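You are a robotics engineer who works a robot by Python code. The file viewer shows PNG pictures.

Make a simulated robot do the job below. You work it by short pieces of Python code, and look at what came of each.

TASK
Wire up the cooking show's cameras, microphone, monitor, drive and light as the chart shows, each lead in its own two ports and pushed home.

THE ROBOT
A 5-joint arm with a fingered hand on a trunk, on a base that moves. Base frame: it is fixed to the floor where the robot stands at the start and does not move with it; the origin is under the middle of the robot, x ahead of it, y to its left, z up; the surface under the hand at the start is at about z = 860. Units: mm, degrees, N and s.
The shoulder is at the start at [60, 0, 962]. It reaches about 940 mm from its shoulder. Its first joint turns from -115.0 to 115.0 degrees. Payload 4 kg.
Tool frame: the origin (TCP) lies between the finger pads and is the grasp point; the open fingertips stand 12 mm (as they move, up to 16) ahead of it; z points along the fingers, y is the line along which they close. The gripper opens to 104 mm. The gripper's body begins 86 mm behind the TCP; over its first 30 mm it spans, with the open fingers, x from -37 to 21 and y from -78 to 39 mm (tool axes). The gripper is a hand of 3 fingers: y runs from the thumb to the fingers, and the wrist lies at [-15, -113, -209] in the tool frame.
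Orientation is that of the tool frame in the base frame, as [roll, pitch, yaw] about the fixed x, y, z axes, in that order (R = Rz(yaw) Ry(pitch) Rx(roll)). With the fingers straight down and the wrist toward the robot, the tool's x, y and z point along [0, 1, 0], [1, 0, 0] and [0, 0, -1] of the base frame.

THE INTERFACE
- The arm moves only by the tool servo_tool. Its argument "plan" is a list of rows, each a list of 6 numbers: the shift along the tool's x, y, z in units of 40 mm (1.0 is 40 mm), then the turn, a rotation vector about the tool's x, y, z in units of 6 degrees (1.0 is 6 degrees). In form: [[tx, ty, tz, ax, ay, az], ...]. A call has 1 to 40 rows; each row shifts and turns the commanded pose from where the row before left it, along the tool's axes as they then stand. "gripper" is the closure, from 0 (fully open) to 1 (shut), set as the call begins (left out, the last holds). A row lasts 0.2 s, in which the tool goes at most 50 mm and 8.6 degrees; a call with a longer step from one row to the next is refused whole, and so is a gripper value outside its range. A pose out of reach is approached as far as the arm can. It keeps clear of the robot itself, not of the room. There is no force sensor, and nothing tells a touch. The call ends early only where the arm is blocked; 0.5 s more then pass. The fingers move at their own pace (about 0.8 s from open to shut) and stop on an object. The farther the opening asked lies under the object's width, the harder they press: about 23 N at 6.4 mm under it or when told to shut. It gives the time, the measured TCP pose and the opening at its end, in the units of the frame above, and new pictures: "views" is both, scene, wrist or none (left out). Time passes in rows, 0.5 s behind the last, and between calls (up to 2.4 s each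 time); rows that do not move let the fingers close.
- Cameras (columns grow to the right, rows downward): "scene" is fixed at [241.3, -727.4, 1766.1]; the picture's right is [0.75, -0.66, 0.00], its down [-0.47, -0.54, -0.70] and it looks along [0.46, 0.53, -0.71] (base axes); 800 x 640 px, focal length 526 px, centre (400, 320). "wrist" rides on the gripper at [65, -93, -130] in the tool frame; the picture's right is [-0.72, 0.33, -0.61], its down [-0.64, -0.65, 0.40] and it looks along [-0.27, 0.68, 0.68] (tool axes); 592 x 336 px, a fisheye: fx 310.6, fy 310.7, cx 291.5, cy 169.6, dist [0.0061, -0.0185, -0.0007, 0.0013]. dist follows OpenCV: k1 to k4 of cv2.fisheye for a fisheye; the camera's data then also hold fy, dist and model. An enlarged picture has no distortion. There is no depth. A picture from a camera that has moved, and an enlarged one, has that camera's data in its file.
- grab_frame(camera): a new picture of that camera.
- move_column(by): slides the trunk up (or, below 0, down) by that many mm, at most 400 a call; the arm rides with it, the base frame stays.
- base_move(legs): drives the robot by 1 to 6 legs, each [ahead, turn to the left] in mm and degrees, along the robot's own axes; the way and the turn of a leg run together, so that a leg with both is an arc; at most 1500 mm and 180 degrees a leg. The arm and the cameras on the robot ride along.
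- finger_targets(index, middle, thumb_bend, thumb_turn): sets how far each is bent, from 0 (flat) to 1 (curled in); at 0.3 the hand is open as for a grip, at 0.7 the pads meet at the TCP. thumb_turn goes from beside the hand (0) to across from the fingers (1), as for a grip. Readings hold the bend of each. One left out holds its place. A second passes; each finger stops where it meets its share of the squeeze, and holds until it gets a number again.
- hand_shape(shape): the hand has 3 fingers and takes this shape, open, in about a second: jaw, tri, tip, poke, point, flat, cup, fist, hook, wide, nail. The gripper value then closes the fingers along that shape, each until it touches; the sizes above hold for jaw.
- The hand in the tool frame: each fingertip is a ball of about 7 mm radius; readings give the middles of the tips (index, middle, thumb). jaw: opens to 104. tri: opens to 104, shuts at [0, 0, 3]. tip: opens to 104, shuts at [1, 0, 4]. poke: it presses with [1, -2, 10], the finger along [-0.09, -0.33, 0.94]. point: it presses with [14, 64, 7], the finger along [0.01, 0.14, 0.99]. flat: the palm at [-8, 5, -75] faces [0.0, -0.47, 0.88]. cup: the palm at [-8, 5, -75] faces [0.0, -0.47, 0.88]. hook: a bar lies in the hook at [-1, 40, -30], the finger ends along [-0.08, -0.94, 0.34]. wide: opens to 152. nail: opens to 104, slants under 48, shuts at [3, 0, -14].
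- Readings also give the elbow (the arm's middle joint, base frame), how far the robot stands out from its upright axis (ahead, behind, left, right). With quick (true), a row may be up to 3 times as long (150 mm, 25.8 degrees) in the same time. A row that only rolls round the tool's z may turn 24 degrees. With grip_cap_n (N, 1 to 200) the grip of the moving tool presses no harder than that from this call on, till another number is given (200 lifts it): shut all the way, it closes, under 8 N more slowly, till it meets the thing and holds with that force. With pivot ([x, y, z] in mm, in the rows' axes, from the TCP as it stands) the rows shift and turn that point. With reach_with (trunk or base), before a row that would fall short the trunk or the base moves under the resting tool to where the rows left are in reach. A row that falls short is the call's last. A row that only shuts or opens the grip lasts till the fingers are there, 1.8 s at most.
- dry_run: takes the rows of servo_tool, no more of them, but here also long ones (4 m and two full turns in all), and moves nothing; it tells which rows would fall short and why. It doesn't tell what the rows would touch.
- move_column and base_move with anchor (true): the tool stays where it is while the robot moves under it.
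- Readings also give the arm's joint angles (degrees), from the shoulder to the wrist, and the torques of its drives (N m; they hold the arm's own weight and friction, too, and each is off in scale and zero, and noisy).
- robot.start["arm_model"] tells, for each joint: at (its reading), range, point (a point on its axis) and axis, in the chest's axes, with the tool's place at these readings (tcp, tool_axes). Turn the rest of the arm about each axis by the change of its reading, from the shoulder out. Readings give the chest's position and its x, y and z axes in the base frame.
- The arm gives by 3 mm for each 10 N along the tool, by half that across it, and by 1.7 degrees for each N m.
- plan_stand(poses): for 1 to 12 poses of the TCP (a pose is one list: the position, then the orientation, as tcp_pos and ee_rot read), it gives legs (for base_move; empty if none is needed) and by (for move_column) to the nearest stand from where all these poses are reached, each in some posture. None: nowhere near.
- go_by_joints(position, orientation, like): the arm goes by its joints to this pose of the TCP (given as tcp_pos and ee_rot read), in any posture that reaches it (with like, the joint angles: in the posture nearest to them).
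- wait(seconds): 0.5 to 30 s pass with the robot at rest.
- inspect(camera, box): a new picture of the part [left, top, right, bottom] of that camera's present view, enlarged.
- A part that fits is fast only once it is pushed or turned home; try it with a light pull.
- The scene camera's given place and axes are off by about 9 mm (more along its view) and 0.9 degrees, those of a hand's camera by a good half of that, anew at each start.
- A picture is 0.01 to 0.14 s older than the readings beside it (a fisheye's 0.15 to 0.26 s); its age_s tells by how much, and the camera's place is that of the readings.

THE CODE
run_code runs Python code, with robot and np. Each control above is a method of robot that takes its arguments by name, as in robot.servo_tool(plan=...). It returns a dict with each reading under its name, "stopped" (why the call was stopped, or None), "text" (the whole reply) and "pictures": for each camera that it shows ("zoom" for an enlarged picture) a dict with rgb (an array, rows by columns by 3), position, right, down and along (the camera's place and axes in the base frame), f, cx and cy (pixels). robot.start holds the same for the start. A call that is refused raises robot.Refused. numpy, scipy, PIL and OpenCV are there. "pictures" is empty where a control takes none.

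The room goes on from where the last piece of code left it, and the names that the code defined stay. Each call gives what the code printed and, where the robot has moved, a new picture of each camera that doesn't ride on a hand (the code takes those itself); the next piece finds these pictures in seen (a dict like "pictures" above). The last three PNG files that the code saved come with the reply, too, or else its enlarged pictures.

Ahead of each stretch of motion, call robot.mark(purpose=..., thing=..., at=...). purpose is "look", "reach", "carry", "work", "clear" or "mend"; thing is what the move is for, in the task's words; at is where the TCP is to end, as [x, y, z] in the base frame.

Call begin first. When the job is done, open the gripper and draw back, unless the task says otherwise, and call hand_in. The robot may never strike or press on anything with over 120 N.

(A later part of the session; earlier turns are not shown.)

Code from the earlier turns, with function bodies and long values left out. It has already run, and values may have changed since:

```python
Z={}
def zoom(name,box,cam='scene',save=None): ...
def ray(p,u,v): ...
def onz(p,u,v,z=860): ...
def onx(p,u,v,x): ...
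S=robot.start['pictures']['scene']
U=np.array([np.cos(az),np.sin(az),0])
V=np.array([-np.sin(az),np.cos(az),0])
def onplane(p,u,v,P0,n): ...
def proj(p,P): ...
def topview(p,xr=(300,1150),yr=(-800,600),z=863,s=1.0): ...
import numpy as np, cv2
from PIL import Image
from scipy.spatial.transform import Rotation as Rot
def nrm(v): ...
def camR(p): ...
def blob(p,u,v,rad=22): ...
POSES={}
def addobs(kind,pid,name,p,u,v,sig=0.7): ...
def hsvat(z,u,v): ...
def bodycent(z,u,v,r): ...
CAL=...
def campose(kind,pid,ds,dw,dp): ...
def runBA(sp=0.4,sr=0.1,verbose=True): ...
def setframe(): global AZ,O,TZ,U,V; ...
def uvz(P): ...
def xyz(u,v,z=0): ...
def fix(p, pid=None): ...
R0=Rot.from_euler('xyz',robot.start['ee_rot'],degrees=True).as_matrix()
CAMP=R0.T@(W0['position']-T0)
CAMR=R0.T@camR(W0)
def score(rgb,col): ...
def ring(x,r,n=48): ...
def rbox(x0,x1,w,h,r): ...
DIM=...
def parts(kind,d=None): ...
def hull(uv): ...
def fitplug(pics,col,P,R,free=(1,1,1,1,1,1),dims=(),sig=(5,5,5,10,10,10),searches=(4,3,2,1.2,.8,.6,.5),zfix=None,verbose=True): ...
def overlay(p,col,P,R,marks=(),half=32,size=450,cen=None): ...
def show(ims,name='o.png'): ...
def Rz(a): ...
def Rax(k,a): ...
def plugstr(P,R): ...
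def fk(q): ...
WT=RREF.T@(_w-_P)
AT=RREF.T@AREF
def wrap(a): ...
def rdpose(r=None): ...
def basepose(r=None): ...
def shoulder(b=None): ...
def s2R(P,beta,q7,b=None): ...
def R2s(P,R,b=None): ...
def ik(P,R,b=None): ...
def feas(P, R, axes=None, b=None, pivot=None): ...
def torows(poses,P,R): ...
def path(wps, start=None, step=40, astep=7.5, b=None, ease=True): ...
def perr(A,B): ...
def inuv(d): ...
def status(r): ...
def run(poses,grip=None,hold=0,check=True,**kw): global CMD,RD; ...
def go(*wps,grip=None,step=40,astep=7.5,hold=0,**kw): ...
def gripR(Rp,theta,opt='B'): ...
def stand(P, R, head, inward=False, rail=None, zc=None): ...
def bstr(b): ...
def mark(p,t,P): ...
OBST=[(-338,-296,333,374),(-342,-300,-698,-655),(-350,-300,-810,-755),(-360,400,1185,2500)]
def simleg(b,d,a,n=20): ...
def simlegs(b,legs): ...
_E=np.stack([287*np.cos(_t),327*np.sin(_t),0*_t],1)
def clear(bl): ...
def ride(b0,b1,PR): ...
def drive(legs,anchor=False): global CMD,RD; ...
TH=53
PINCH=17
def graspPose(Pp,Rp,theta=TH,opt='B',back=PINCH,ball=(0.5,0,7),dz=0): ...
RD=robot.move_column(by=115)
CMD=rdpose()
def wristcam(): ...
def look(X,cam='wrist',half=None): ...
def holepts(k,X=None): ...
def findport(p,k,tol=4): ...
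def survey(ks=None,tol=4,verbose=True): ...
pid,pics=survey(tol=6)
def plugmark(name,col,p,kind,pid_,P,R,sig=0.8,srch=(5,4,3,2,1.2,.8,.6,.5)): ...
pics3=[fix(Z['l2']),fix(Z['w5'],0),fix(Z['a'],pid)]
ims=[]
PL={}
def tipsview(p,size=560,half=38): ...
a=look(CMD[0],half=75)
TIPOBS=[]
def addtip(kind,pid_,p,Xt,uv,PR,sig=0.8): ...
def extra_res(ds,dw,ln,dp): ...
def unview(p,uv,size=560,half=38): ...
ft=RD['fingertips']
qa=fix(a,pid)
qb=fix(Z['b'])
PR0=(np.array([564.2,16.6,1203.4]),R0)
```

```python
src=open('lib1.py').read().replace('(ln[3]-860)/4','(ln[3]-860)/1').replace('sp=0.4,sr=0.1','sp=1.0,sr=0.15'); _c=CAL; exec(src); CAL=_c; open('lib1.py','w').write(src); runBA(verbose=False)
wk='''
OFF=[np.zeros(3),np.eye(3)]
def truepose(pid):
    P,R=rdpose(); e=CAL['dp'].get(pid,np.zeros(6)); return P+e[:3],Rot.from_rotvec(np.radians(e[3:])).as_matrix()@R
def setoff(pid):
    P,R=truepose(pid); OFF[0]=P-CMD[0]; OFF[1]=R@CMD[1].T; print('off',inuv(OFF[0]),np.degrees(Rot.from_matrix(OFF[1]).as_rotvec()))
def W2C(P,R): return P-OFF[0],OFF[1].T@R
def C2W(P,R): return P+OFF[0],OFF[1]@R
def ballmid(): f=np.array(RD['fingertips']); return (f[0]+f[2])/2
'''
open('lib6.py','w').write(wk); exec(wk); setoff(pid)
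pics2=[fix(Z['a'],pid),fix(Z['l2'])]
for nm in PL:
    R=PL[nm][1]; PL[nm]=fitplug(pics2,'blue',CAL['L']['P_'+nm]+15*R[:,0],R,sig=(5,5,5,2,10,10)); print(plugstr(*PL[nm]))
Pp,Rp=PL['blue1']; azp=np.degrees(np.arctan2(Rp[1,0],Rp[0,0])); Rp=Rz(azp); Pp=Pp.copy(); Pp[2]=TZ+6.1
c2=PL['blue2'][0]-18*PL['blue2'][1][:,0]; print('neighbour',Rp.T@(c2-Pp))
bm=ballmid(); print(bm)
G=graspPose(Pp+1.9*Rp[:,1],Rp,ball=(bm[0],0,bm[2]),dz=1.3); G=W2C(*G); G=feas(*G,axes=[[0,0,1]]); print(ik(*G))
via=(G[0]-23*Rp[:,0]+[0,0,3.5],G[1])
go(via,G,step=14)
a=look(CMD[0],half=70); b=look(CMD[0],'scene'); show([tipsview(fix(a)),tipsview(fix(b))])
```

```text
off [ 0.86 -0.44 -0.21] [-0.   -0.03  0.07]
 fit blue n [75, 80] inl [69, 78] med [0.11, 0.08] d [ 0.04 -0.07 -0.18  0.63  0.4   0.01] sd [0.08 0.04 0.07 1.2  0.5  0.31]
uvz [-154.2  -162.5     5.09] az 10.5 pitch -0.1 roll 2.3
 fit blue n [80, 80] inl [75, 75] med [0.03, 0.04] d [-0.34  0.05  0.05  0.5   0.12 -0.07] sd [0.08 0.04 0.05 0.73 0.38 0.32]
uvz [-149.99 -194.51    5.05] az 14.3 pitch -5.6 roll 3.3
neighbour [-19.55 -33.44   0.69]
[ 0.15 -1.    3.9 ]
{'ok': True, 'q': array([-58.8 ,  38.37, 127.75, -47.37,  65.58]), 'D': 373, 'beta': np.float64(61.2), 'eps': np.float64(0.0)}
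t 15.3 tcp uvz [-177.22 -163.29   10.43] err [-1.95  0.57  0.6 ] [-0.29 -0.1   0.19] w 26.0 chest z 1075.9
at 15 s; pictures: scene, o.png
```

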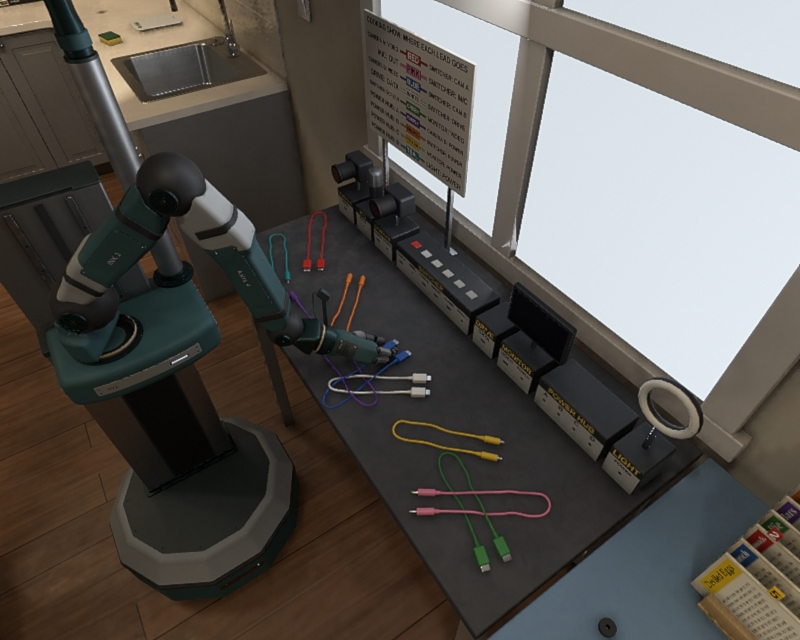

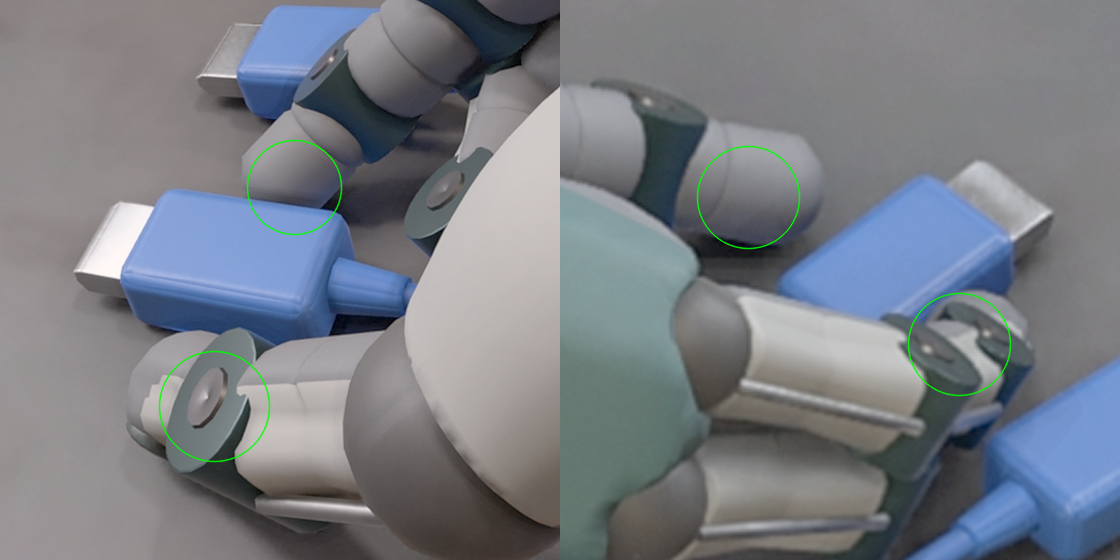

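```python
print(RD['fingertips'],RD['joint torques'])
run([],grip=1,hold=2); print(RD['fingertips'],RD['joint torques'],RD['bend'])
a0=look(CMD[0],half=70)
mark('carry','blue lead, first plug, to SWITCHER: CAM B',CAL['L']['sw_camB']-20*U)
up=feas(CMD[0]+[0,0,45]+5*U,CMD[1]); go(up,step=20); print(RD['fingertips'],RD['joint torques'])
a=look(CMD[0]+10*U,half=60); b=look(CMD[0],'scene'); Z['a']=a; Z['b']=b; show([tipsview(fix(a0),440),tipsview(fix(a),440),tipsview(fix(b),440)])
```

```text
[[0.8, 18.4, 4.8], [-8.8, -4.1, -46.7], [0.9, -20.0, 2.2]] [-0.99, -9.51, 1.26, -1.67, 0.08, 0.04, -0.27]
t 16.2 tcp uvz [-176.78 -164.94   11.33] err [-1.5  -1.08  1.5 ] [-0.31 -0.31  0.01] w 11.5 chest z 1075.8 
[[-0.4, 14.2, 5.4], [-8.8, -4.1, -46.7], [0.6, -16.2, 3.1]] [-2.01, -7.97, 1.47, -0.51, 0.06, 0.51, -0.31] [0.62, 0.93, 0.65, 1.0]
t 17.5 tcp uvz [-169.78 -163.71   52.33] err [ 0.49  0.15 -2.5 ] [-0.01  0.15  0.13] w 14.3 chest z 1075.8 
[[0.4, 13.1, 5.0], [-7.4, -3.3, -58.3], [0.3, -14.7, 2.7]] [0.18, -12.22, 1.39, -2.86, 0.06, -0.79, -0.15]
at 18 s; pictures: scene, o.png
```

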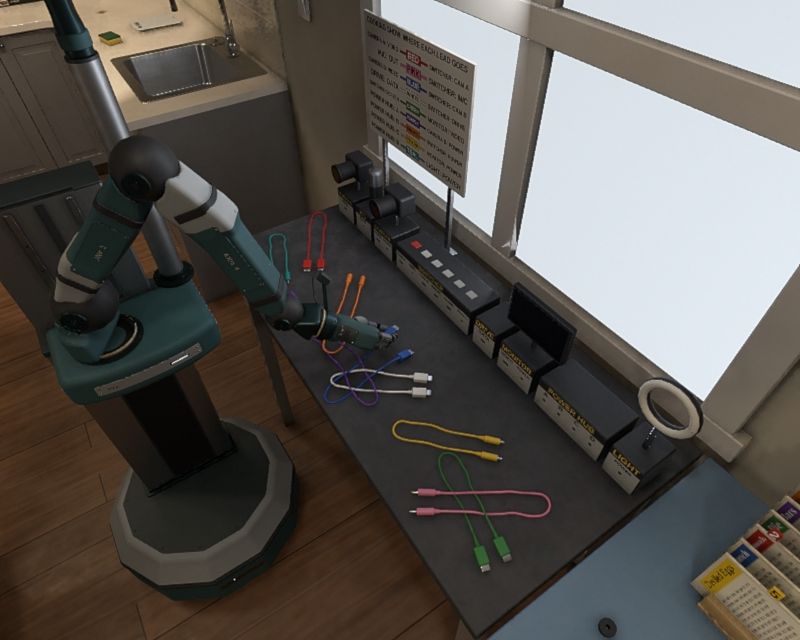

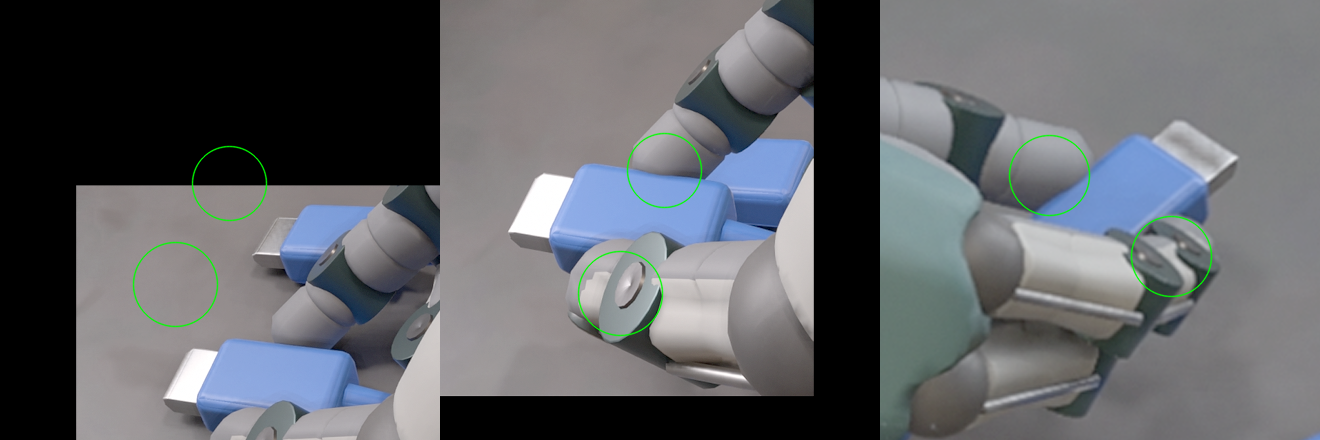

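```python
ih='''
def inhand(col,guess=None,pid=None,pics=None,sig=(4,3,3,6,8,8),searches=(4,3,2,1.2,.8,.6,.5),marks=(),name='o.png',half=26,cen=None):
    P,R=truepose(pid); g=guess or HAND; Pp,Rp=P+R@g[0],R@g[1]
    if pics is None: pics=[look(Pp-3*Rp[:,0],half=55),look(Pp,'scene')]
    Z['ih']=pics; q=[fix(p,pid) for p in pics if p is not None]
    Pp,Rp=fitplug(q,col,Pp,Rp,sig=sig,searches=searches); print(' plug',plugstr(Pp,Rp))
    show([overlay(p,col,Pp,Rp,marks=marks,size=560,half=half,cen=cen) for p in q],name)
    H=(R.T@(Pp-P),R.T@Rp); h=H[1][:,0]; print(' in hand',H[0],'lean %.1f yaw %.1f'%(np.degrees(np.arctan2(h[2],h[0])),np.degrees(np.arcsin(h[1]))),'roll %.1f'%np.degrees(np.arcsin(H[1][1,2])))
    return H
def nominal(theta=TH,back=PINCH,opt='B'):
    P,R=graspPose(np.zeros(3),np.eye(3),theta,opt,back,ball=(.3,-.8,3.9),dz=1.8); return -R.T@P,R.T
def toolfor(Pp,Rp,H=None):
    H=H or HAND; R=Rp@H[1].T; return Pp-R@H[0],R
'''
open('lib7.py','w').write(ih); exec(ih)
pid,_=survey(); runBA()
HAND=inhand('blue',nominal(back=18),pid)
T=toolfor(CAL['L']['sw_camB'],Rz(AZ)); bt=stand(*T,-90); print(bstr(bt),ik(*T,bt),bstr(basepose()))
```

```text
sw_mic area 0.94 [ 2.83 -2.08]
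   sw_camB area 0.98 [ 2.37 -1.85]
   sw_drive area 0.98 [ 2.08 -1.81]
   sw_screen area 0.98 [ 1.91 -1.79]
   sw_power area 0.95 [ 1.99 -1.86]
   drive_data area 1.00 [ 1.95 -2.03]
   mon_video area 1.01 [ 1.99 -2.29]
   mon_power area 1.00 [ 2.21 -2.48]
   hubA area 1.01 [ 2.44 -2.78]
   hubB area 1.01 [ 2.55 -2.97]
ds [ 5.62  5.12 -5.64 -0.7   0.2   0.75] +- [2.3  2.   2.57 0.1  0.12 0.11]
dw [-5.62 -0.28 -2.19  0.25 -0.55  0.03] +- [0.56 0.58 0.86 0.1  0.12 0.11]
line [931.86  -8.47 891.01 859.8 ] +- [1.14 0.13 0.83 0.71] rms 0.2253336648513971 n 88
   ('w', 1, 'P_ye2') [ 0.4  -1.16] [ 0.49 -1.4 ]
   ('s', None, 'P_red2') [-0.03  0.68] [-0.02  0.58]
   ('w', 1, 'P_pk1') [0.24 0.58] [0.31 0.75]
   ('s', None, 'P_red1') [-0.01  0.56] [-0.01  0.48]
 fit blue n [35, 38] inl [33, 31] med [0.06, 0.15] d [-2.5  -1.31 -0.36 -3.55 -2.32  0.75] sd [0.15 0.1  0.09 2.39 0.65 0.47]
 plug uvz [-150.49 -159.24   48.16] az 13.6 pitch 2.2 roll -3.3
 in hand [ 8.38  0.3  17.21] lean 50.7 yaw -0.8 roll -3.5
u -688 v 582 head -90.0 z 1076 {'ok': True, 'q': array([-46.5 ,  79.6 ,  28.92,  14.33,  66.75]), 'D': 691, 'beta': np.float64(57.2), 'eps': np.float64(0.0)} u -681 v 156 head -89.9 z 1076
at 18 s; pictures: o.png
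```

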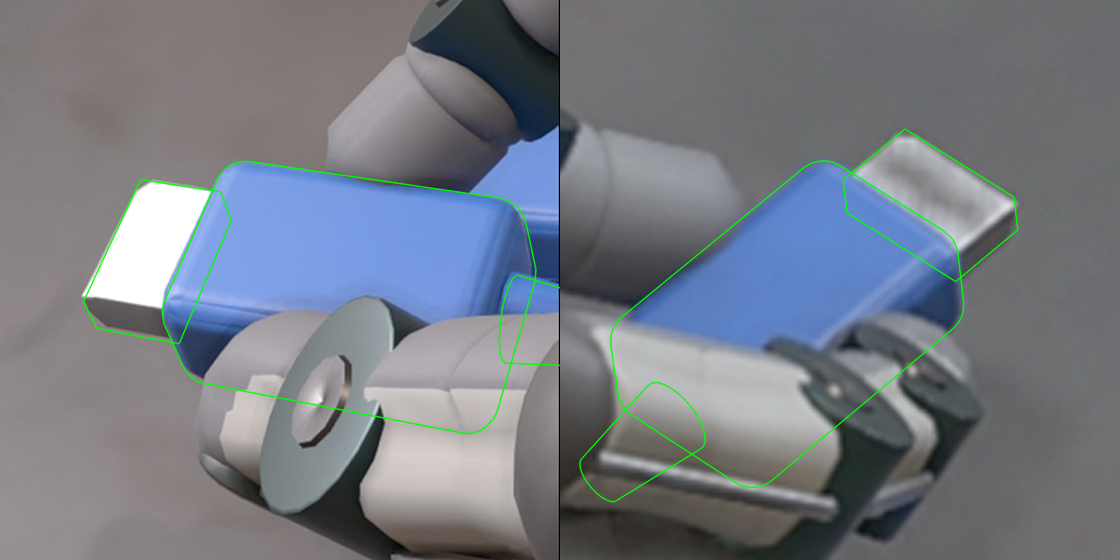

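```python
print(CAL['dp'][pid])
pb='''
from scipy.optimize import brentq
def planbase(T,b0=None,inward=False,Dmax=672,Dmin=360,minclear=22,forms=('arc','turn+line','line+turn','s'),show_=3,extra=None,wturn=6):
    b0=basepose() if b0 is None else b0; a=T[1]@AT; e=nrm([a[0],a[1],0])*(-1 if inward else 1); n=np.array([-e[1],e[0],0]); W=T[0]+T[1]@WT; out=[]
    def mk(form,d,al):
        return dict(arc=[(d,al)],s=[(d/2,al),(d/2,-al)])[form] if form in('arc','s') else [(0,al),(d,0)] if form=='turn+line' else [(d,0),(0,al)]
    def end(legs):
        b=b0
        for d,al in legs: b=simleg(b,d,al,1)[-1]
        return b
    for form in forms:
        for al in list(np.arange(-60,60.1,2.0)):
            if al==0 and form!=forms[0]: continue
            f=lambda d:(shoulder(end(mk(form,d,al)))-W)@n; f0,f1=f(0),f(100)
            if abs(f1-f0)<1e-3: continue
            d=-100*f0/(f1-f0)
            if abs(d)>1450: continue
            legs=mk(form,d,al); b=end(legs)
            if (W-shoulder(b))@e<0: continue
            k=ik(*T,b)
            if not k['ok'] or not Dmin<=k['D']<=Dmax or uvz(np.array([b[0],b[1],0]))[0]<-930: continue
            if extra and not extra(b): continue
            out.append((abs(d)+wturn*sum(abs(x[1]) for x in legs)+60*len(legs),legs,b,k))
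    out.sort(key=lambda x:x[0]); res=[]
    for c,legs,b,k in out:
        cl=clear(simlegs(b0,legs)[2:])
        if cl>=minclear:
            res.append([(float(d),float(al)) for d,al in legs])
            print(' ',np.round(legs,1).tolist(),bstr(b),'clear %.0f'%cl,k['q'].round(),k['D'])
            if len(res)>=show_: break
    return res
'''
open('lib8.py','w').write(pb); exec(pb)
Hs=(HAND[0],HAND[1]@Rax([1,0,0],1.0)); T=toolfor(CAL['L']['sw_camB'],Rz(AZ),HAND)
res=planbase(T,show_=6)
```

```text
[ 0.53  0.84 -0.34  0.12  0.    0.11]
at 18 s; pictures: none, as the robot has not moved
```

```python
h2=fix(Z['h2']); print([uvz(onz(h2,*uv,0)).round() for uv in [(699,108),(706,116),(725,108)]])
f1=fix(Z['f1'],0); print([uvz(onz(f1,*uv,0)).round() for uv in [(212,222),(221,231),(237,221)]])
x2=fix(Z['x2'],1); print('legs',[uvz(onz(x2,*uv,0)).round() for uv in [(123,368),(137,374),(168,347)]])
Sf=fix(S); print('counter',uvz(onz(Sf,207,302,0)),'corner',uvz(onz(Sf,218,248,TZ)),uvz(onz(Sf,474,636,TZ)))
zoom('a',[240,340,350,450])
pb=open('lib8.py').read()
pb=pb[:pb.index('def planbase')]+'''
def endpose(b,legs):
    for d,al in legs:
        h=np.radians(b[2]); a=np.radians(al); ch=d*np.sinc(a/2/np.pi); b=np.array([b[0]+ch*np.cos(h+a/2),b[1]+ch*np.sin(h+a/2),b[2]+al,b[3]])
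    return b
def planbase(T,b0=None,inward=False,Dmax=672,Dmin=360,minclear=22,show_=3,extra=None,wturn=5,amax=48,astep=3):
    b0=basepose() if b0 is None else b0; a=T[1]@AT; e=nrm([a[0],a[1],0])*(-1 if inward else 1); n=np.array([-e[1],e[0],0]); W=T[0]+T[1]@WT; out=[]
    A=np.arange(-amax,amax+.1,astep); forms=[lambda d,a=a:[(d,a)] for a in np.arange(-amax,amax+.1,1.)]
    for a in A:
        for c in A:
            if c!=0: forms+=[lambda d,a=a,c=c:[(d,a),(0,c)],lambda d,a=a,c=c:[(0,c),(d,a)]]
            if a!=c: forms+=[lambda d,a=a,c=c:[(d/2,a),(d/2,c)]]
    for mk in forms:
        f=lambda d:(shoulder(endpose(b0,mk(d)))-W)@n; f0,f1=f(0),f(100)
        if abs(f1-f0)<1e-3: continue
        d=-100*f0/(f1-f0)
        if abs(d)>1450: continue
        legs=mk(d); b=endpose(b0,legs); dv=W-shoulder(b); D=np.linalg.norm(dv)
        if dv@e<0 or not Dmin<=D<=Dmax or uvz(np.array([b[0],b[1],0]))[0]<-930: continue
        out.append((abs(d)+wturn*sum(abs(x[1]) for x in legs)+60*len(legs),legs,b))
    out.sort(key=lambda x:x[0]); res=[]
    for c,legs,b in out:
        if clear([b])<minclear: continue
        k=ik(*T,b)
        if not k['ok'] or (extra and not extra(b)): continue
        cl=clear(simlegs(b0,legs)[2::2])
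        if cl>=minclear:
            res.append([(float(d),float(al)) for d,al in legs])
            print(' ',np.round(legs,1).tolist(),bstr(b),'clear %.0f'%cl,k['q'].round(),k['D'])
            if len(res)>=show_: break
    return res
'''
open('lib8.py','w').write(pb); exec(pb)
res=planbase(T,show_=5)
```

```text
[array([-338.,  369., -860.]), array([-335.,  349., -860.]), array([-304.,  346., -860.])]
[array([-336.,  386., -860.]), array([-338.,  350., -860.]), array([-296.,  350., -860.])]
legs [array([-305., -663., -860.]), array([-337., -669., -860.]), array([-336., -761., -860.])]
counter [-355.16 1204.2  -859.8 ] corner [-364.17  404.58    0.  ] [-373.74 -718.76    0.  ]
  [[0.0, 9.0], [-409.7, -27.0]] u -650 v 560 head -107.9 z 1076 clear 22 [-64.  70.  48.   5.  67.] 663
  [[0.0, 12.0], [-413.2, -33.0]] u -650 v 562 head -110.9 z 1076 clear 26 [-67.  71.  46.   6.  67.] 667
  [[-374.5, 9.0], [0.0, 48.0]] u -711 v 529 head -32.9 z 1076 clear 22 [11. 67. 54.  2. 67.] 653
  [[-391.0, 12.0], [0.0, 42.0]] u -722 v 544 head -35.9 z 1076 clear 24 [ 8. 72. 44.  7. 67.] 671
  [[-206.3, 6.0], [-206.3, -45.0]] u -635 v 555 head -128.9 z 1076 clear 23 [-85.  72.  45.   6.  67.] 670
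at 18 s; pictures: a.png
```

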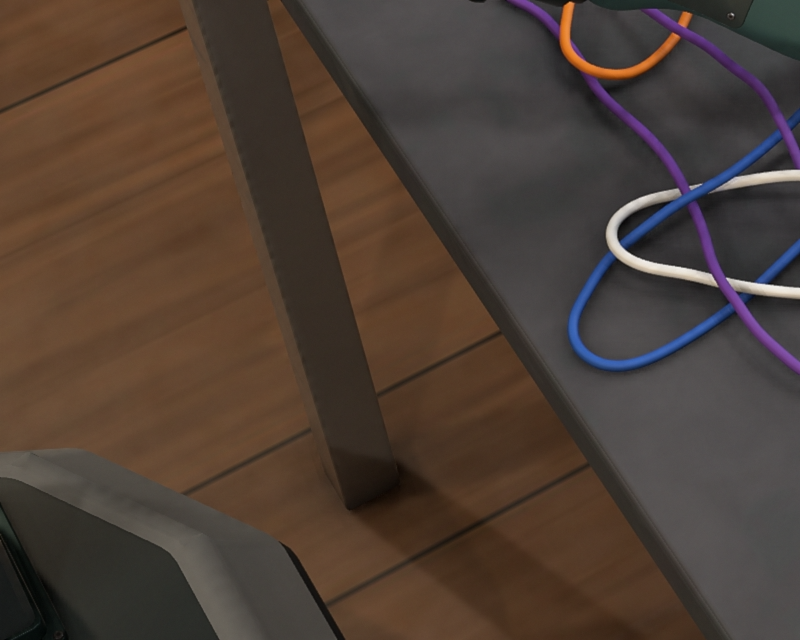

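```python
p=fix(zoom('a',[90,400,330,620])); im=(255*(p['rgb']/255.)**.55).astype(np.uint8); b=basepose()
for z,c in((0,(0,255,0)),(120,(255,255,0)),(220,(0,255,255))):
    cv2.polylines(im,[proj(p,np.array([b[0],b[1],z])+_E@Rz(b[2]).T).astype(np.int32)],True,c,1,cv2.LINE_AA)
Image.fromarray(im).save('a.png')
```

```text
at 18 s; pictures: a.png
```

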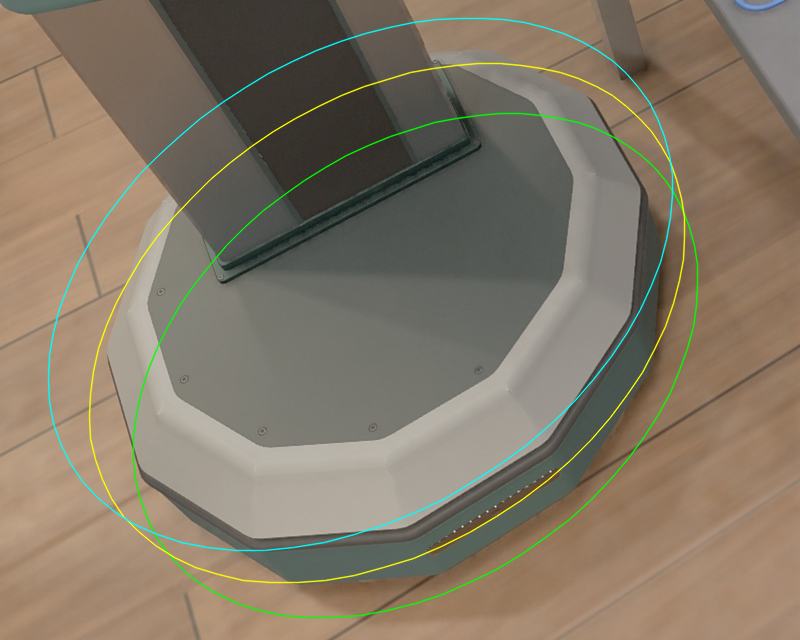

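```python
OBST[0]=(-338,-300,344,386); OBST[1]=(-339,-300,-702,-661)
res=planbase(T,show_=2,minclear=20); legs=res[0]
setoff(pid)
b,q7,_,_=R2s(*CMD); Pw=xyz(-110,-70,65); go((Pw,s2R(Pw,b,q7)),step=30)
drive(legs,anchor=True); print(RD['text'])
```

```text
[[-404.5, 6.0], [0.0, 24.0]] u -703 v 559 head -59.9 z 1076 clear 22 [-16.  71.  45.   6.  67.] 670
  [[-206.7, 3.0], [-206.7, -27.0]] u -650 v 564 head -113.9 z 1076 clear 21 [-70.  72.  44.   7.  67.] 671
off [ 0.89  1.06 -2.84] [0.14 0.15 0.24]
t 19.4 tcp uvz [-109.27  -70.56   66.  ] err [ 0.73 -0.56  1.  ] [ 0.02  0.05 -0.07] w 14.3 chest z 1075.8 
t 20.1 planned u -703 v 559 head -59.9 z 1076 | got u -680 v 159 head -89.8 z 1076 | clear 21 tcp [-108.01  -69.46   65.6 ] 
 tool moved (array([2.04, 0.24, 0.6 ]), array([-0.08,  0.23, -0.14]))
time: 20.1
tcp_pos: [814.8, -52.8, 925.4]
ee_rot: [-179.9, -52.8, 14.7]
gripper_width: 13.4
shape: tip
bend: [0.64, 1.0, 0.64, 1.0]
fingertips: [[0.2, 13.4, 4.8], [-8.1, -1.6, -59.3], [0.3, -14.7, 2.7]]
joint angles: [-69.6, 31.3, 0.0, 124.2, 0.0, -36.8, 65.6]
joint torques: [-0.96, -12.08, 1.33, -3.63, 0.06, -0.66, -0.09]
elbow: [453.6, 101.3, 1343.3]
trunk travel left (down, up): [-589.0, 401.0]
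robot x, y, heading: [281.6, 256.5, -98.2]
stands out: [302.0, 286.0, 592.0, 326.0]
chest position: [282.5, 257.7, 1076.2]
chest axes: [[-0.1432, -0.9897, 0.0001], [0.9897, -0.1432, -0.0003], [0.0003, 0.0001, 1.0]]
cut short: leg 1
at 20 s; pictures: scene
```

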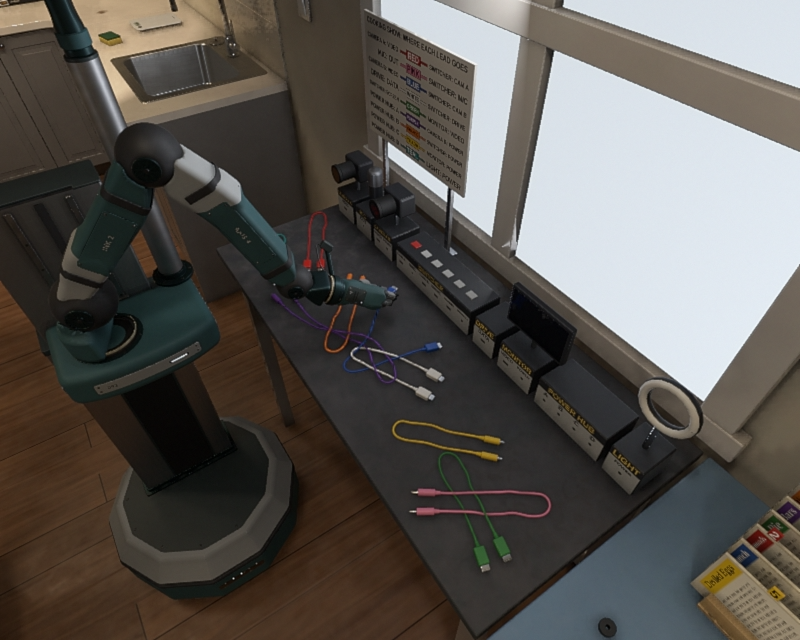

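```python
an='''
def upright(P,yawR,b=None):
    # wrist axis vertical, as near as may be to orientation yawR
    a=yawR@AT; ax=np.cross(a,[0,0,-1.]); return P,Rax(ax,np.degrees(np.arccos(-a[2])))@yawR
def anchorpose(legs,goal,Rref,z=70,start=None,umax=-120,umin=-330,Dmax=680,b0=None,cost=None):
    start=CMD[0] if start is None else start; bl=simlegs(basepose() if b0 is None else b0,legs); bl=bl[::5]; cand=[]
    for u in np.arange(umin,umax+1,10):
        for v in np.arange(-700,420,10):
            P=xyz(u,v,z); cand.append((np.linalg.norm(P-start)+np.linalg.norm(P-goal)+(cost(P) if cost else 0),u,v))
    cand.sort(); R=upright(start,Rref)[1]; sh=[shoulder(b) for b in bl]
    for c,u,v in cand:
        P=xyz(u,v,z); W=P+R@WT
        if max(np.linalg.norm(W-s) for s in sh)>Dmax: continue
        ks=[ik(P,R,b) for b in bl]
        if all(k['ok'] for k in ks): print(' anchor',u,v,ks[0]['q'].round(),ks[-1]['q'].round(),ks[-1]['D']); return P,R
'''
open('lib9.py','w').write(an); exec(an)
res=planbase(T,show_=2,minclear=20); legs=res[0]
A=anchorpose(legs,T[0]-25*U,T[1],z=65)
go(A,step=30,astep=8); print(ik(*CMD),RD['joint angles'])
drive(legs,anchor=True); print(RD['text'])
```

```text
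[[-400.8, 6.0], [0.0, 24.0]] u -703 v 559 head -59.8 z 1076 clear 22 [-16.  71.  45.   6.  67.] 670
  [[-205.0, 3.0], [-205.0, -27.0]] u -650 v 564 head -113.8 z 1076 clear 20 [-70.  72.  44.   7.  67.] 672
 anchor -200 50 [-80.  24. 108.  48. 101.] [-12.  58.  48.  74.  63.] 665
t 22.8 tcp uvz [-200.22   50.78   64.4 ] err [-0.22  0.78 -0.6 ] [-0.13 -0.06  0.12] w 11.6 chest z 1076.2 
{'ok': True, 'q': array([-80.16,  24.08, 108.13,  47.79, 100.64]), 'D': 468, 'beta': np.float64(-0.0), 'eps': np.float64(0.0)} [-80.1, 24.0, 0.0, 108.2, 0.0, 47.7, 100.4]
t 35.5 planned u -703 v 559 head -59.8 z 1076 | got u -703 v 565 head -60.8 z 1075 | clear 21 tcp [-210.35   40.07   65.2 ] 
 tool moved (array([-11.7,  -8.3,   0.2]), array([ 0.04, -0.14, -0.88]))
time: 35.5
tcp_pos: [729.7, 70.6, 925.0]
ee_rot: [-142.9, -0.1, -29.6]
gripper_width: 12.5
shape: tip
bend: [0.64, 1.0, 0.65, 1.0]
fingertips: [[-0.3, 13.3, 4.0], [-8.1, -1.6, -59.3], [0.8, -15.2, 2.5]]
joint angles: [-12.1, 59.4, 0.0, 45.7, 0.0, 74.8, 62.3]
joint torques: [-1.33, -18.51, 1.39, -4.91, 0.06, -0.11, -0.11]
elbow: [508.6, 343.6, 1215.6]
trunk travel left (down, up): [-589.0, 401.0]
robot x, y, heading: [317.1, 662.9, -69.2]
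stands out: [769.0, 286.0, 326.0, 326.0]
chest position: [319.3, 662.0, 1075.0]
chest axes: [[0.3539, -0.9353, 0.0], [0.9353, 0.3539, -0.0001], [0.0001, 0.0, 1.0]]
at 36 s; pictures: scene
```

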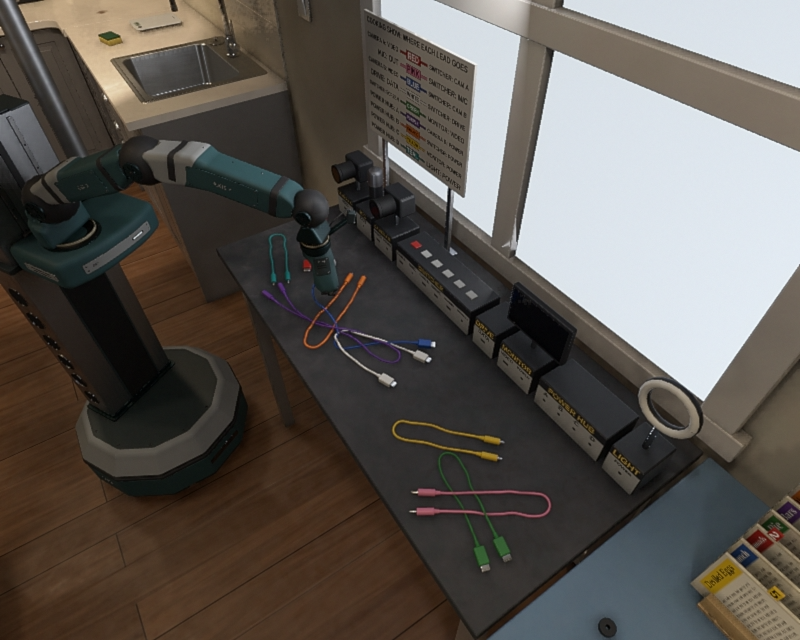

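```python
OFF[0]=np.zeros(3); OFF[1]=np.eye(3)
port='sw_camB'
T=feas(*toolfor(CAL['L'][port]-24*U+[0,0,1],Rz(AZ))); print(ik(*T))
Pv=T[0]-40*U+25*V+[0,0,22]; bb,q7,_,_=R2s(*T)
go((Pv,s2R(Pv,bb*.8,q7)),T,step=25,astep=8); print(RD['fingertips'])
pid,_=survey(); runBA(); print(CAL['dp'][pid])
HAND=inhand('blue',pid=pid,marks=[holepts(port)],half=34,cen=CAL['L'][port]-18*U); print(uvz(CAL['L'][port]))
```

```text
{'ok': True, 'q': array([-16.03,  67.68,  52.28,   2.9 ,  66.06]), 'D': 656, 'beta': np.float64(57.1), 'eps': np.float64(-0.0)}
t 38.0 tcp uvz [-42.49 -57.28  36.3 ] err [ 0.13  3.01 -0.35] [0.1  0.04 0.16] w 12.0 chest z 1075.0 
[[0.1, 14.4, 4.4], [-8.1, -1.6, -59.3], [1.4, -13.5, 3.4]]
   sw_camB area 0.98 [-1.8  -3.34]
   sw_drive area 1.01 [-1.79 -3.07]
   sw_screen area 1.03 [-1.75 -2.95]
   sw_power area 1.02 [-1.67 -2.84]
   drive_data area 1.07 [-1.51 -2.79]
   mon_video area 1.06 [-1.41 -2.83]
   hubA area 0.95 [-1.08 -2.96]
   hubB area 0.96 [-0.99 -3.02]
   hubC area 0.93 [-0.86 -3.08]
ds [ 3.61  5.99 -7.05 -0.66  0.35  0.83] +- [2.2  1.98 2.35 0.1  0.11 0.1 ]
dw [-5.64 -0.26 -2.23  0.24 -0.48  0.13] +- [0.55 0.54 0.83 0.08 0.11 0.1 ]
line [933.17  -8.63 891.41 859.98] +- [0.92 0.12 0.77 0.67] rms 0.22219785097043535 n 97
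   ('w', 1, 'P_ye2') [ 0.31 -1.09] [ 0.38 -1.32]
   ('w', 1, 'P_pk1') [0.19 0.7 ] [0.25 0.92]
   ('s', None, 'P_red2') [-0.03  0.7 ] [-0.03  0.6 ]
   ('s', None, 'P_red1') [-0.02  0.57] [-0.02  0.49]
[-1.21  1.47 -1.12  0.03  0.02  0.11]
 fit blue n [39, 31] inl [35, 10] med [0.04, 0.51] d [ 4.64 -0.58  0.33  6.17  2.91 -0.92] sd [0.12 0.15 0.14 2.8  0.89 0.69]
 plug uvz [-21.85 -57.61  29.93] az -1.2 pitch -3.4 roll 5.9
 in hand [11.01  1.04 21.04] lean 53.6 yaw 0.1 roll 2.6
[  0.01 -61.98  31.45]
at 38 s; pictures: scene, o.png
```

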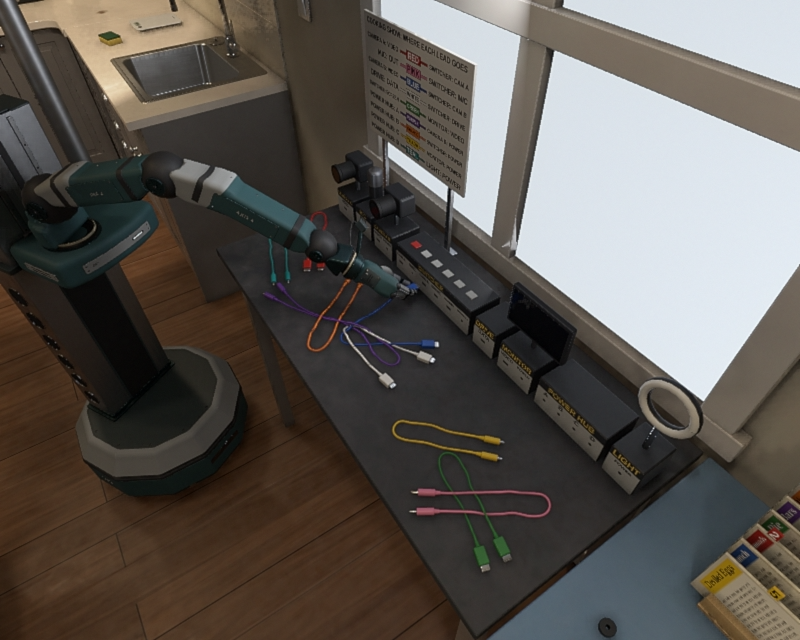

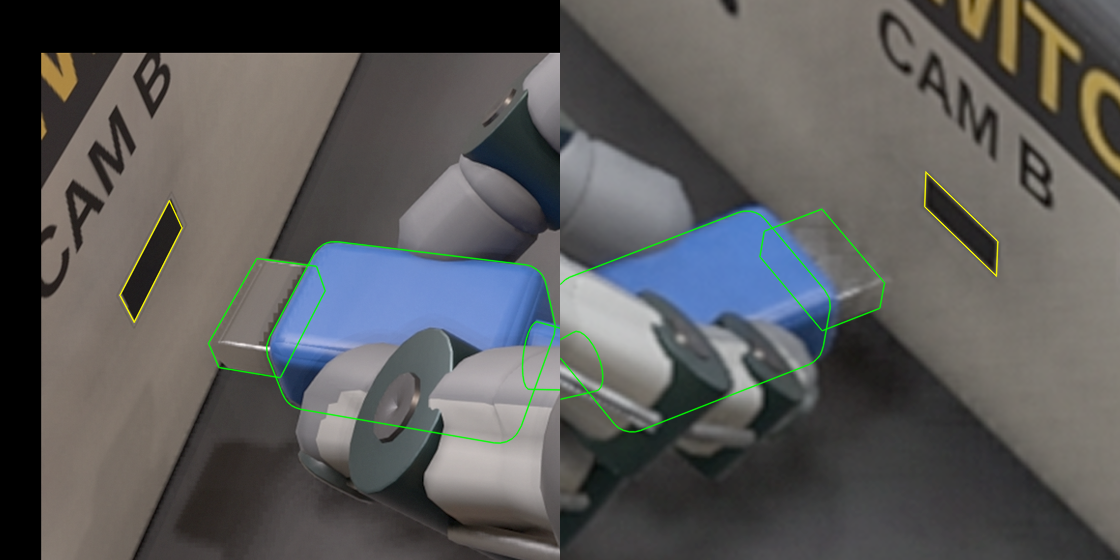

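```python
def campose2tcp(p):
    M=camR(p); R=M@CAMR.T; return np.array(p['position'])-R@CAMP,R
print('RD',rdpose()[0],'CMD',CMD[0])
for p in _+[Z['ih'][0]]: print(campose2tcp(p)[0],p['age_s'])
g=robot.grab_frame(camera='wrist'); print(campose2tcp(g['pictures']['wrist'])[0],g.keys())
```

```text
RD [881.4 -50.4 896.1] CMD [880.83 -53.35 896.45]
[884.77 -52.24 897.7 ] 0.215
[884.77 -52.24 897.7 ] 0.215
[884.77 -52.24 897.7 ] 0.215
[884.77 -52.24 897.7 ] 0.215
[884.77 -52.24 897.7 ] 0.215
[884.77 -52.24 897.7 ] 0.215
[884.77 -52.24 897.7 ] 0.215
[884.77 -52.24 897.7 ] dict_keys(['stopped', 'text', 'taken', 'pictures'])
at 38 s; pictures: none, as the robot has not moved
```

```python
sy='''
def campose2tcp(p):
    M=camR(p); R=M@CAMR.T; return np.array(p['position'])-R@CAMP,R
NOW=[None,None]
def sync():
    last=None
    for i in range(8):
        p=robot.grab_frame(camera='wrist')['pictures']['wrist']; m=campose2tcp(p)
        if last is not None and np.abs(m[0]-last[0]).max()<.02: break
        last=m
    NOW[0]=m; NOW[1]=RD['time']; Z['full']=p; return m
def rdpose(r=None):
    if r is None:
        if NOW[1]!=RD['time']: sync()
        return NOW[0][0].copy(),NOW[0][1].copy()
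    return np.array(r['tcp_pos'],float),Rot.from_euler('xyz',r['ee_rot'],degrees=True).as_matrix()
def status(r):
    m=rdpose(); e=perr(m,CMD); print('t %.1f tcp uvz'%r['time'],uvz(m[0]),'err',inuv(e[0]),inuv(e[1]),'late',inuv(m[0]-r['tcp_pos']),'w',r['gripper_width'],'STOP:'+str(r['stopped']) if r['stopped'] else '')
'''
open('lib10.py','w').write(sy); exec(sy)
for i,t in enumerate(TIPOBS):
    Pc,Mc=POSES[t[1]]; R=Mc@CAMR.T; PR=(Pc-R@CAMP,R); print(PR[0]-t[3][0]); TIPOBS[i]=t[:3]+(PR,)+t[4:]
runBA(); print(CAL['dp']); print(extra_res(CAL['ds'],CAL['dw'],CAL['line'],CAL['dp']))
HAND=inhand('blue',nominal(back=18),pid=pid,marks=[holepts(port)],half=34,cen=CAL['L'][port]-18*U); print(uvz(CAL['L'][port]))
```

```text
[ 0.02 -1.08  0.74]
[ 0.02 -1.08  0.74]
[ 0.02 -1.08  0.74]
[ 0.02 -1.08  0.74]
[0. 0. 0.]
[0. 0. 0.]
[0. 0. 0.]
[0. 0. 0.]
ds [ 3.32  6.42 -7.1  -0.64  0.38  0.83] +- [2.2  1.97 2.35 0.1  0.11 0.1 ]
dw [-5.64 -0.92 -1.9   0.24 -0.47  0.14] +- [0.55 0.54 0.83 0.08 0.11 0.1 ]
line [933.47  -8.65 891.6  860.09] +- [0.92 0.12 0.77 0.67] rms 0.21624654571526045 n 97
   ('w', 1, 'P_ye2') [ 0.29 -1.04] [ 0.35 -1.26]
   ('w', 1, 'P_pk1') [0.18 0.77] [0.23 1.  ]
   ('s', None, 'P_red2') [-0.01  0.66] [-0.01  0.57]
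   ('w', 1, 'P_pk2') [0.05 0.6 ] [0.07 0.82]
{0: array([ 0.5 ,  0.74, -0.47, -0.06, -0.11, -0.07]), 1: array([ 0.31,  0.59,  0.25,  0.06, -0.17,  0.15]), 2: array([-0.82, -2.97,  1.35, -0.04,  0.03, -0.22]), 3: array([ 1.1 ,  0.2 ,  0.02,  0.08, -0.02,  0.06]), 4: array([-1.04,  1.64, -1.17,  0.02,  0.02,  0.11])}
[-1.76  0.07  0.51 -0.48  0.09  1.02 -1.47 -0.4  -0.59  0.07  0.55 -1.35  0.14  0.67 -0.73  1.71]
 fit blue n [38, 33] inl [35, 18] med [0.05, 0.27] d [-1.05 -1.45 -1.02 10.54 -0.24  0.59] sd [0.12 0.11 0.14 1.89 0.71 0.69]
 plug uvz [-21.58 -58.16  30.61] az -0.6 pitch -2.4 roll 13.7
 in hand [ 8.31  0.5  19.09] lean 52.7 yaw -0.6 roll 10.5
[  0.01 -62.51  31.52]
at 38 s; pictures: o.png
```

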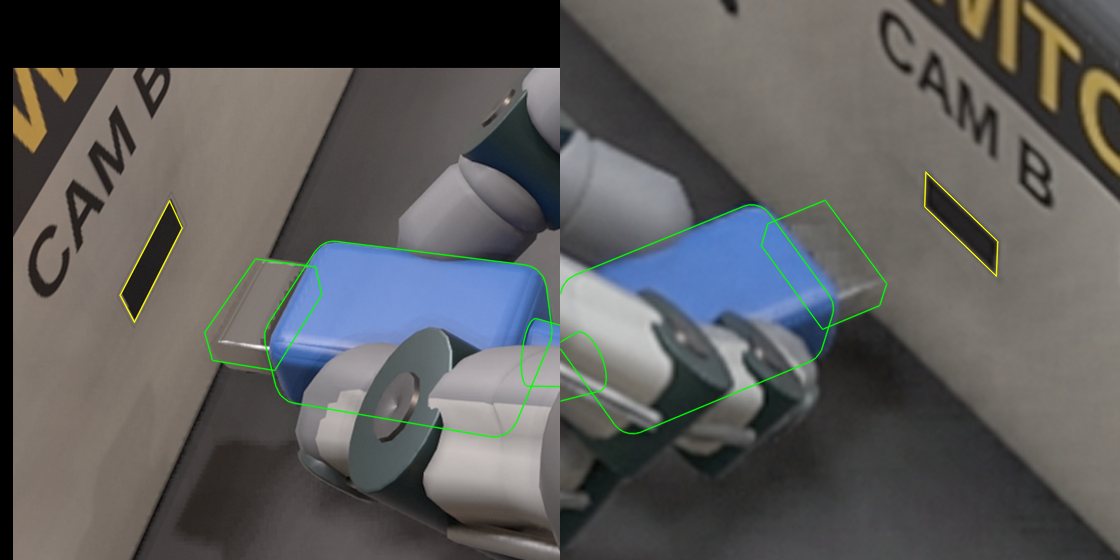

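```python
def crop(p,X,half=20,size=640,gam=.7):
    s=p['f']/((X-p['position'])@p['along']); c=proj(p,X); k=size/(2*half*s)
    A=np.array([[k,0,size/2-k*(c[0]-.5)-.5],[0,k,size/2-k*(c[1]-.5)-.5]]); im=cv2.warpAffine(p['rgb'],A,(size,size),flags=cv2.INTER_CUBIC); im=(255*(im/255.)**gam).astype(np.uint8)
    q=dict(p); q.update(rgb=im,f=p['f']*k,cx=(p['cx']-c[0])*k+size/2,cy=(p['cy']-c[1])*k+size/2); return q
X=CAL['L'][port]+[0,0,0]-17*U+3*V
C=[crop(fix(look(X,half=40),pid),X,22),crop(fix(look(X,'scene',half=30)),X,22)]
show([c['rgb'] for c in C])
```

```text
at 38 s; pictures: o.png
```

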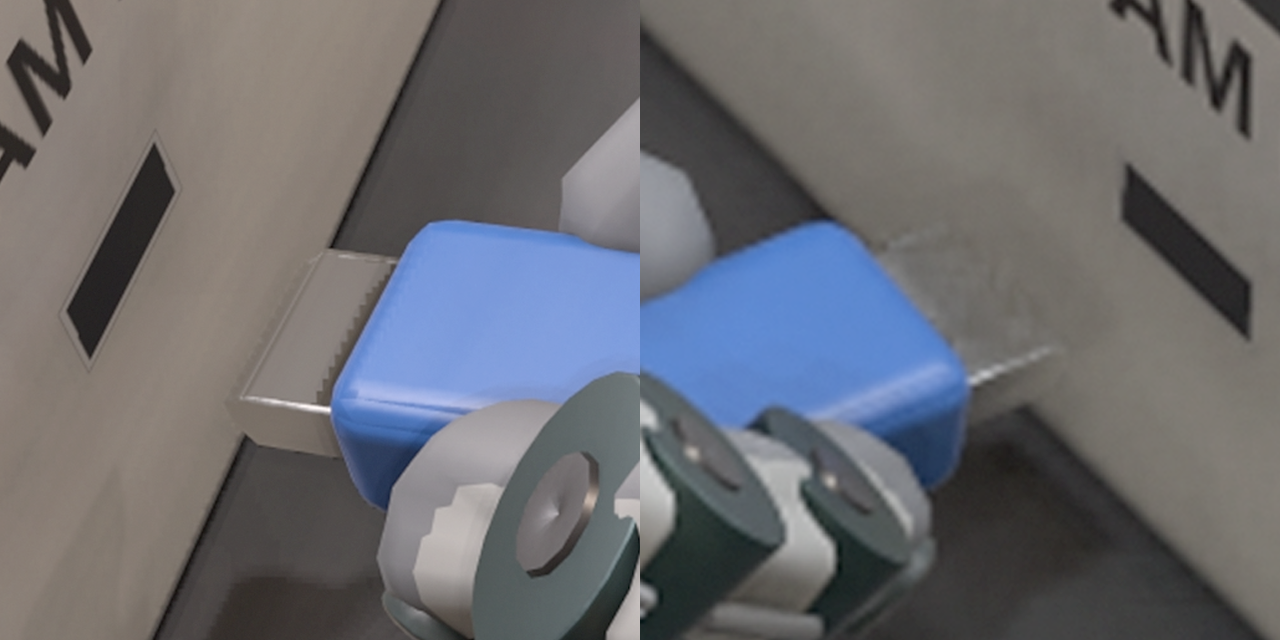

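```python
def tri(ps,uvs):
    A=np.zeros((3,3)); b=np.zeros(3); rs=[]
    for p,uv in zip(ps,uvs):
        o,d=ray(p,*uv); M=np.eye(3)-np.outer(d,d); A+=M; b+=M@o; rs.append((o,M))
    X=np.linalg.solve(A,b); return X,max(np.linalg.norm(M@(X-o)) for o,M in rs)
K={}
for n,w,s in [('LF',(244,398),(310,229)),('RF',(328,251),(412,349)),('portTL',(65,312),(488,165)),('portTR',(155,141),(611,286)),('portBL',(90,362),(482,217)),('portBR',(176,190),(609,341))]:
    X,e=tri(C,[w,s]); K[n]=X; print(n,inuv(X-CAL['L'][port]),round(e,2))
d=K['LF']-K['RF']; print(inuv(d),np.linalg.norm(d))
for g in (nominal(back=17),):
    HAND=inhand('blue',g,pid=pid,pics=Z['ih'],sig=(3,2,2,1.0,5,3),searches=(2,1.5,1,.8,.6,.5),marks=[holepts(port)],half=26,cen=CAL['L'][port]-20*U)
```

```text
LF [-13.61  10.09   0.68] 0.77
RF [-14.32  -3.11  -0.16] 0.83
portTL [0.09 7.23 2.59] 0.05
portTR [-0.24 -7.88  2.94] 0.09
portBL [-0.09  7.64 -2.61] 0.1
portBR [-0.18 -7.69 -2.46] 0.03
[ 0.71 13.2   0.84] 13.244119240418764
 fit blue n [38, 30] inl [35, 10] med [0.04, 0.55] d [-0.32 -1.2  -1.36  0.2   1.09 -0.41] sd [0.11 0.11 0.13 0.96 0.85 0.68]
 plug uvz [-21.89 -58.12  29.92] az -1.5 pitch -3.9 roll 3.4
 in hand [ 7.59  0.51 19.29] lean 54.1 yaw 0.4 roll 0.2
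at 38 s; pictures: o.png
```

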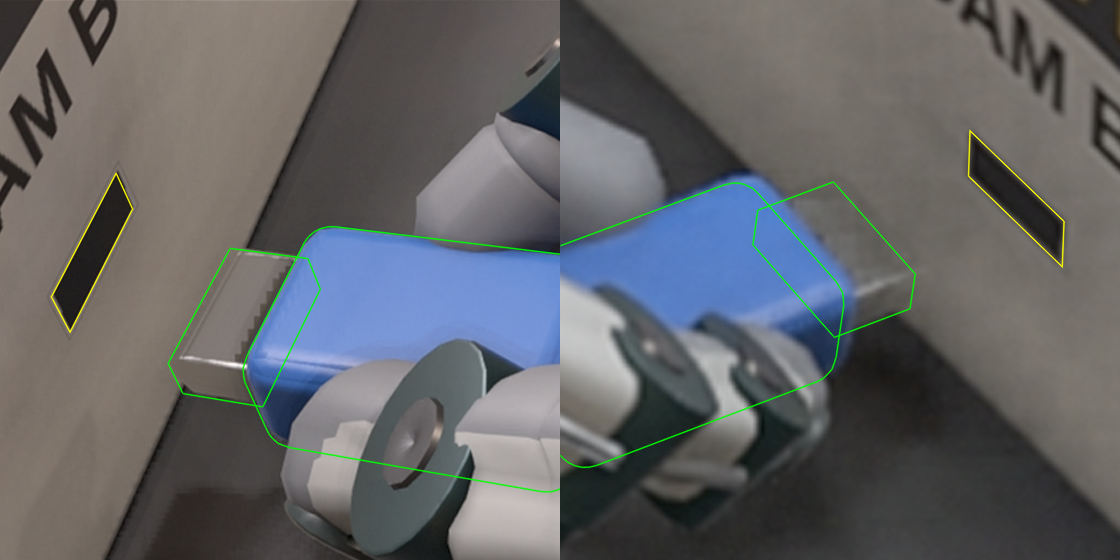

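```python
m0=rdpose()
RD=robot.wait(seconds=1.0); status(RD); print(perr(rdpose(),m0),RD['fingertips'],RD['joint angles'])
pid,_=survey(); 
```

```text
t 39.0 tcp uvz [-40.66 -59.08  37.65] err [3.36 1.58 1.3 ] [ 0.04 -0.06  0.08] late [ 3.62 -1.27  1.65] w 13.1 
(array([-0.38, -0.06,  0.04]), array([-0.01, -0.04, -0.04])) [[0.1, 14.4, 4.4], [-8.1, -1.6, -59.3], [1.4, -13.5, 3.4]] [-16.2, 67.3, 0.0, 53.2, 0.0, 2.4, 66.1]
   sw_mic area 0.93 [ 0.03 -1.4 ]
   sw_camB area 0.98 [ 0.02 -1.18]
   sw_drive area 1.01 [ 0.05 -1.23]
   sw_screen area 1.02 [ 0.1  -1.16]
   sw_power area 1.01 [ 0.19 -1.21]
   drive_data area 1.05 [ 0.27 -1.1 ]
   mon_video area 1.04 [ 0.53 -0.98]
   mon_power area 0.99 [ 0.59 -0.97]
   hubA area 0.91 [ 0.76 -0.94]
   hubB area 0.90 [ 0.84 -0.95]
   hubC area 0.95 [ 0.91 -0.95]
at 39 s; pictures: scene, 110_zoom.png, 111_zoom.png, 112_zoom.png
```

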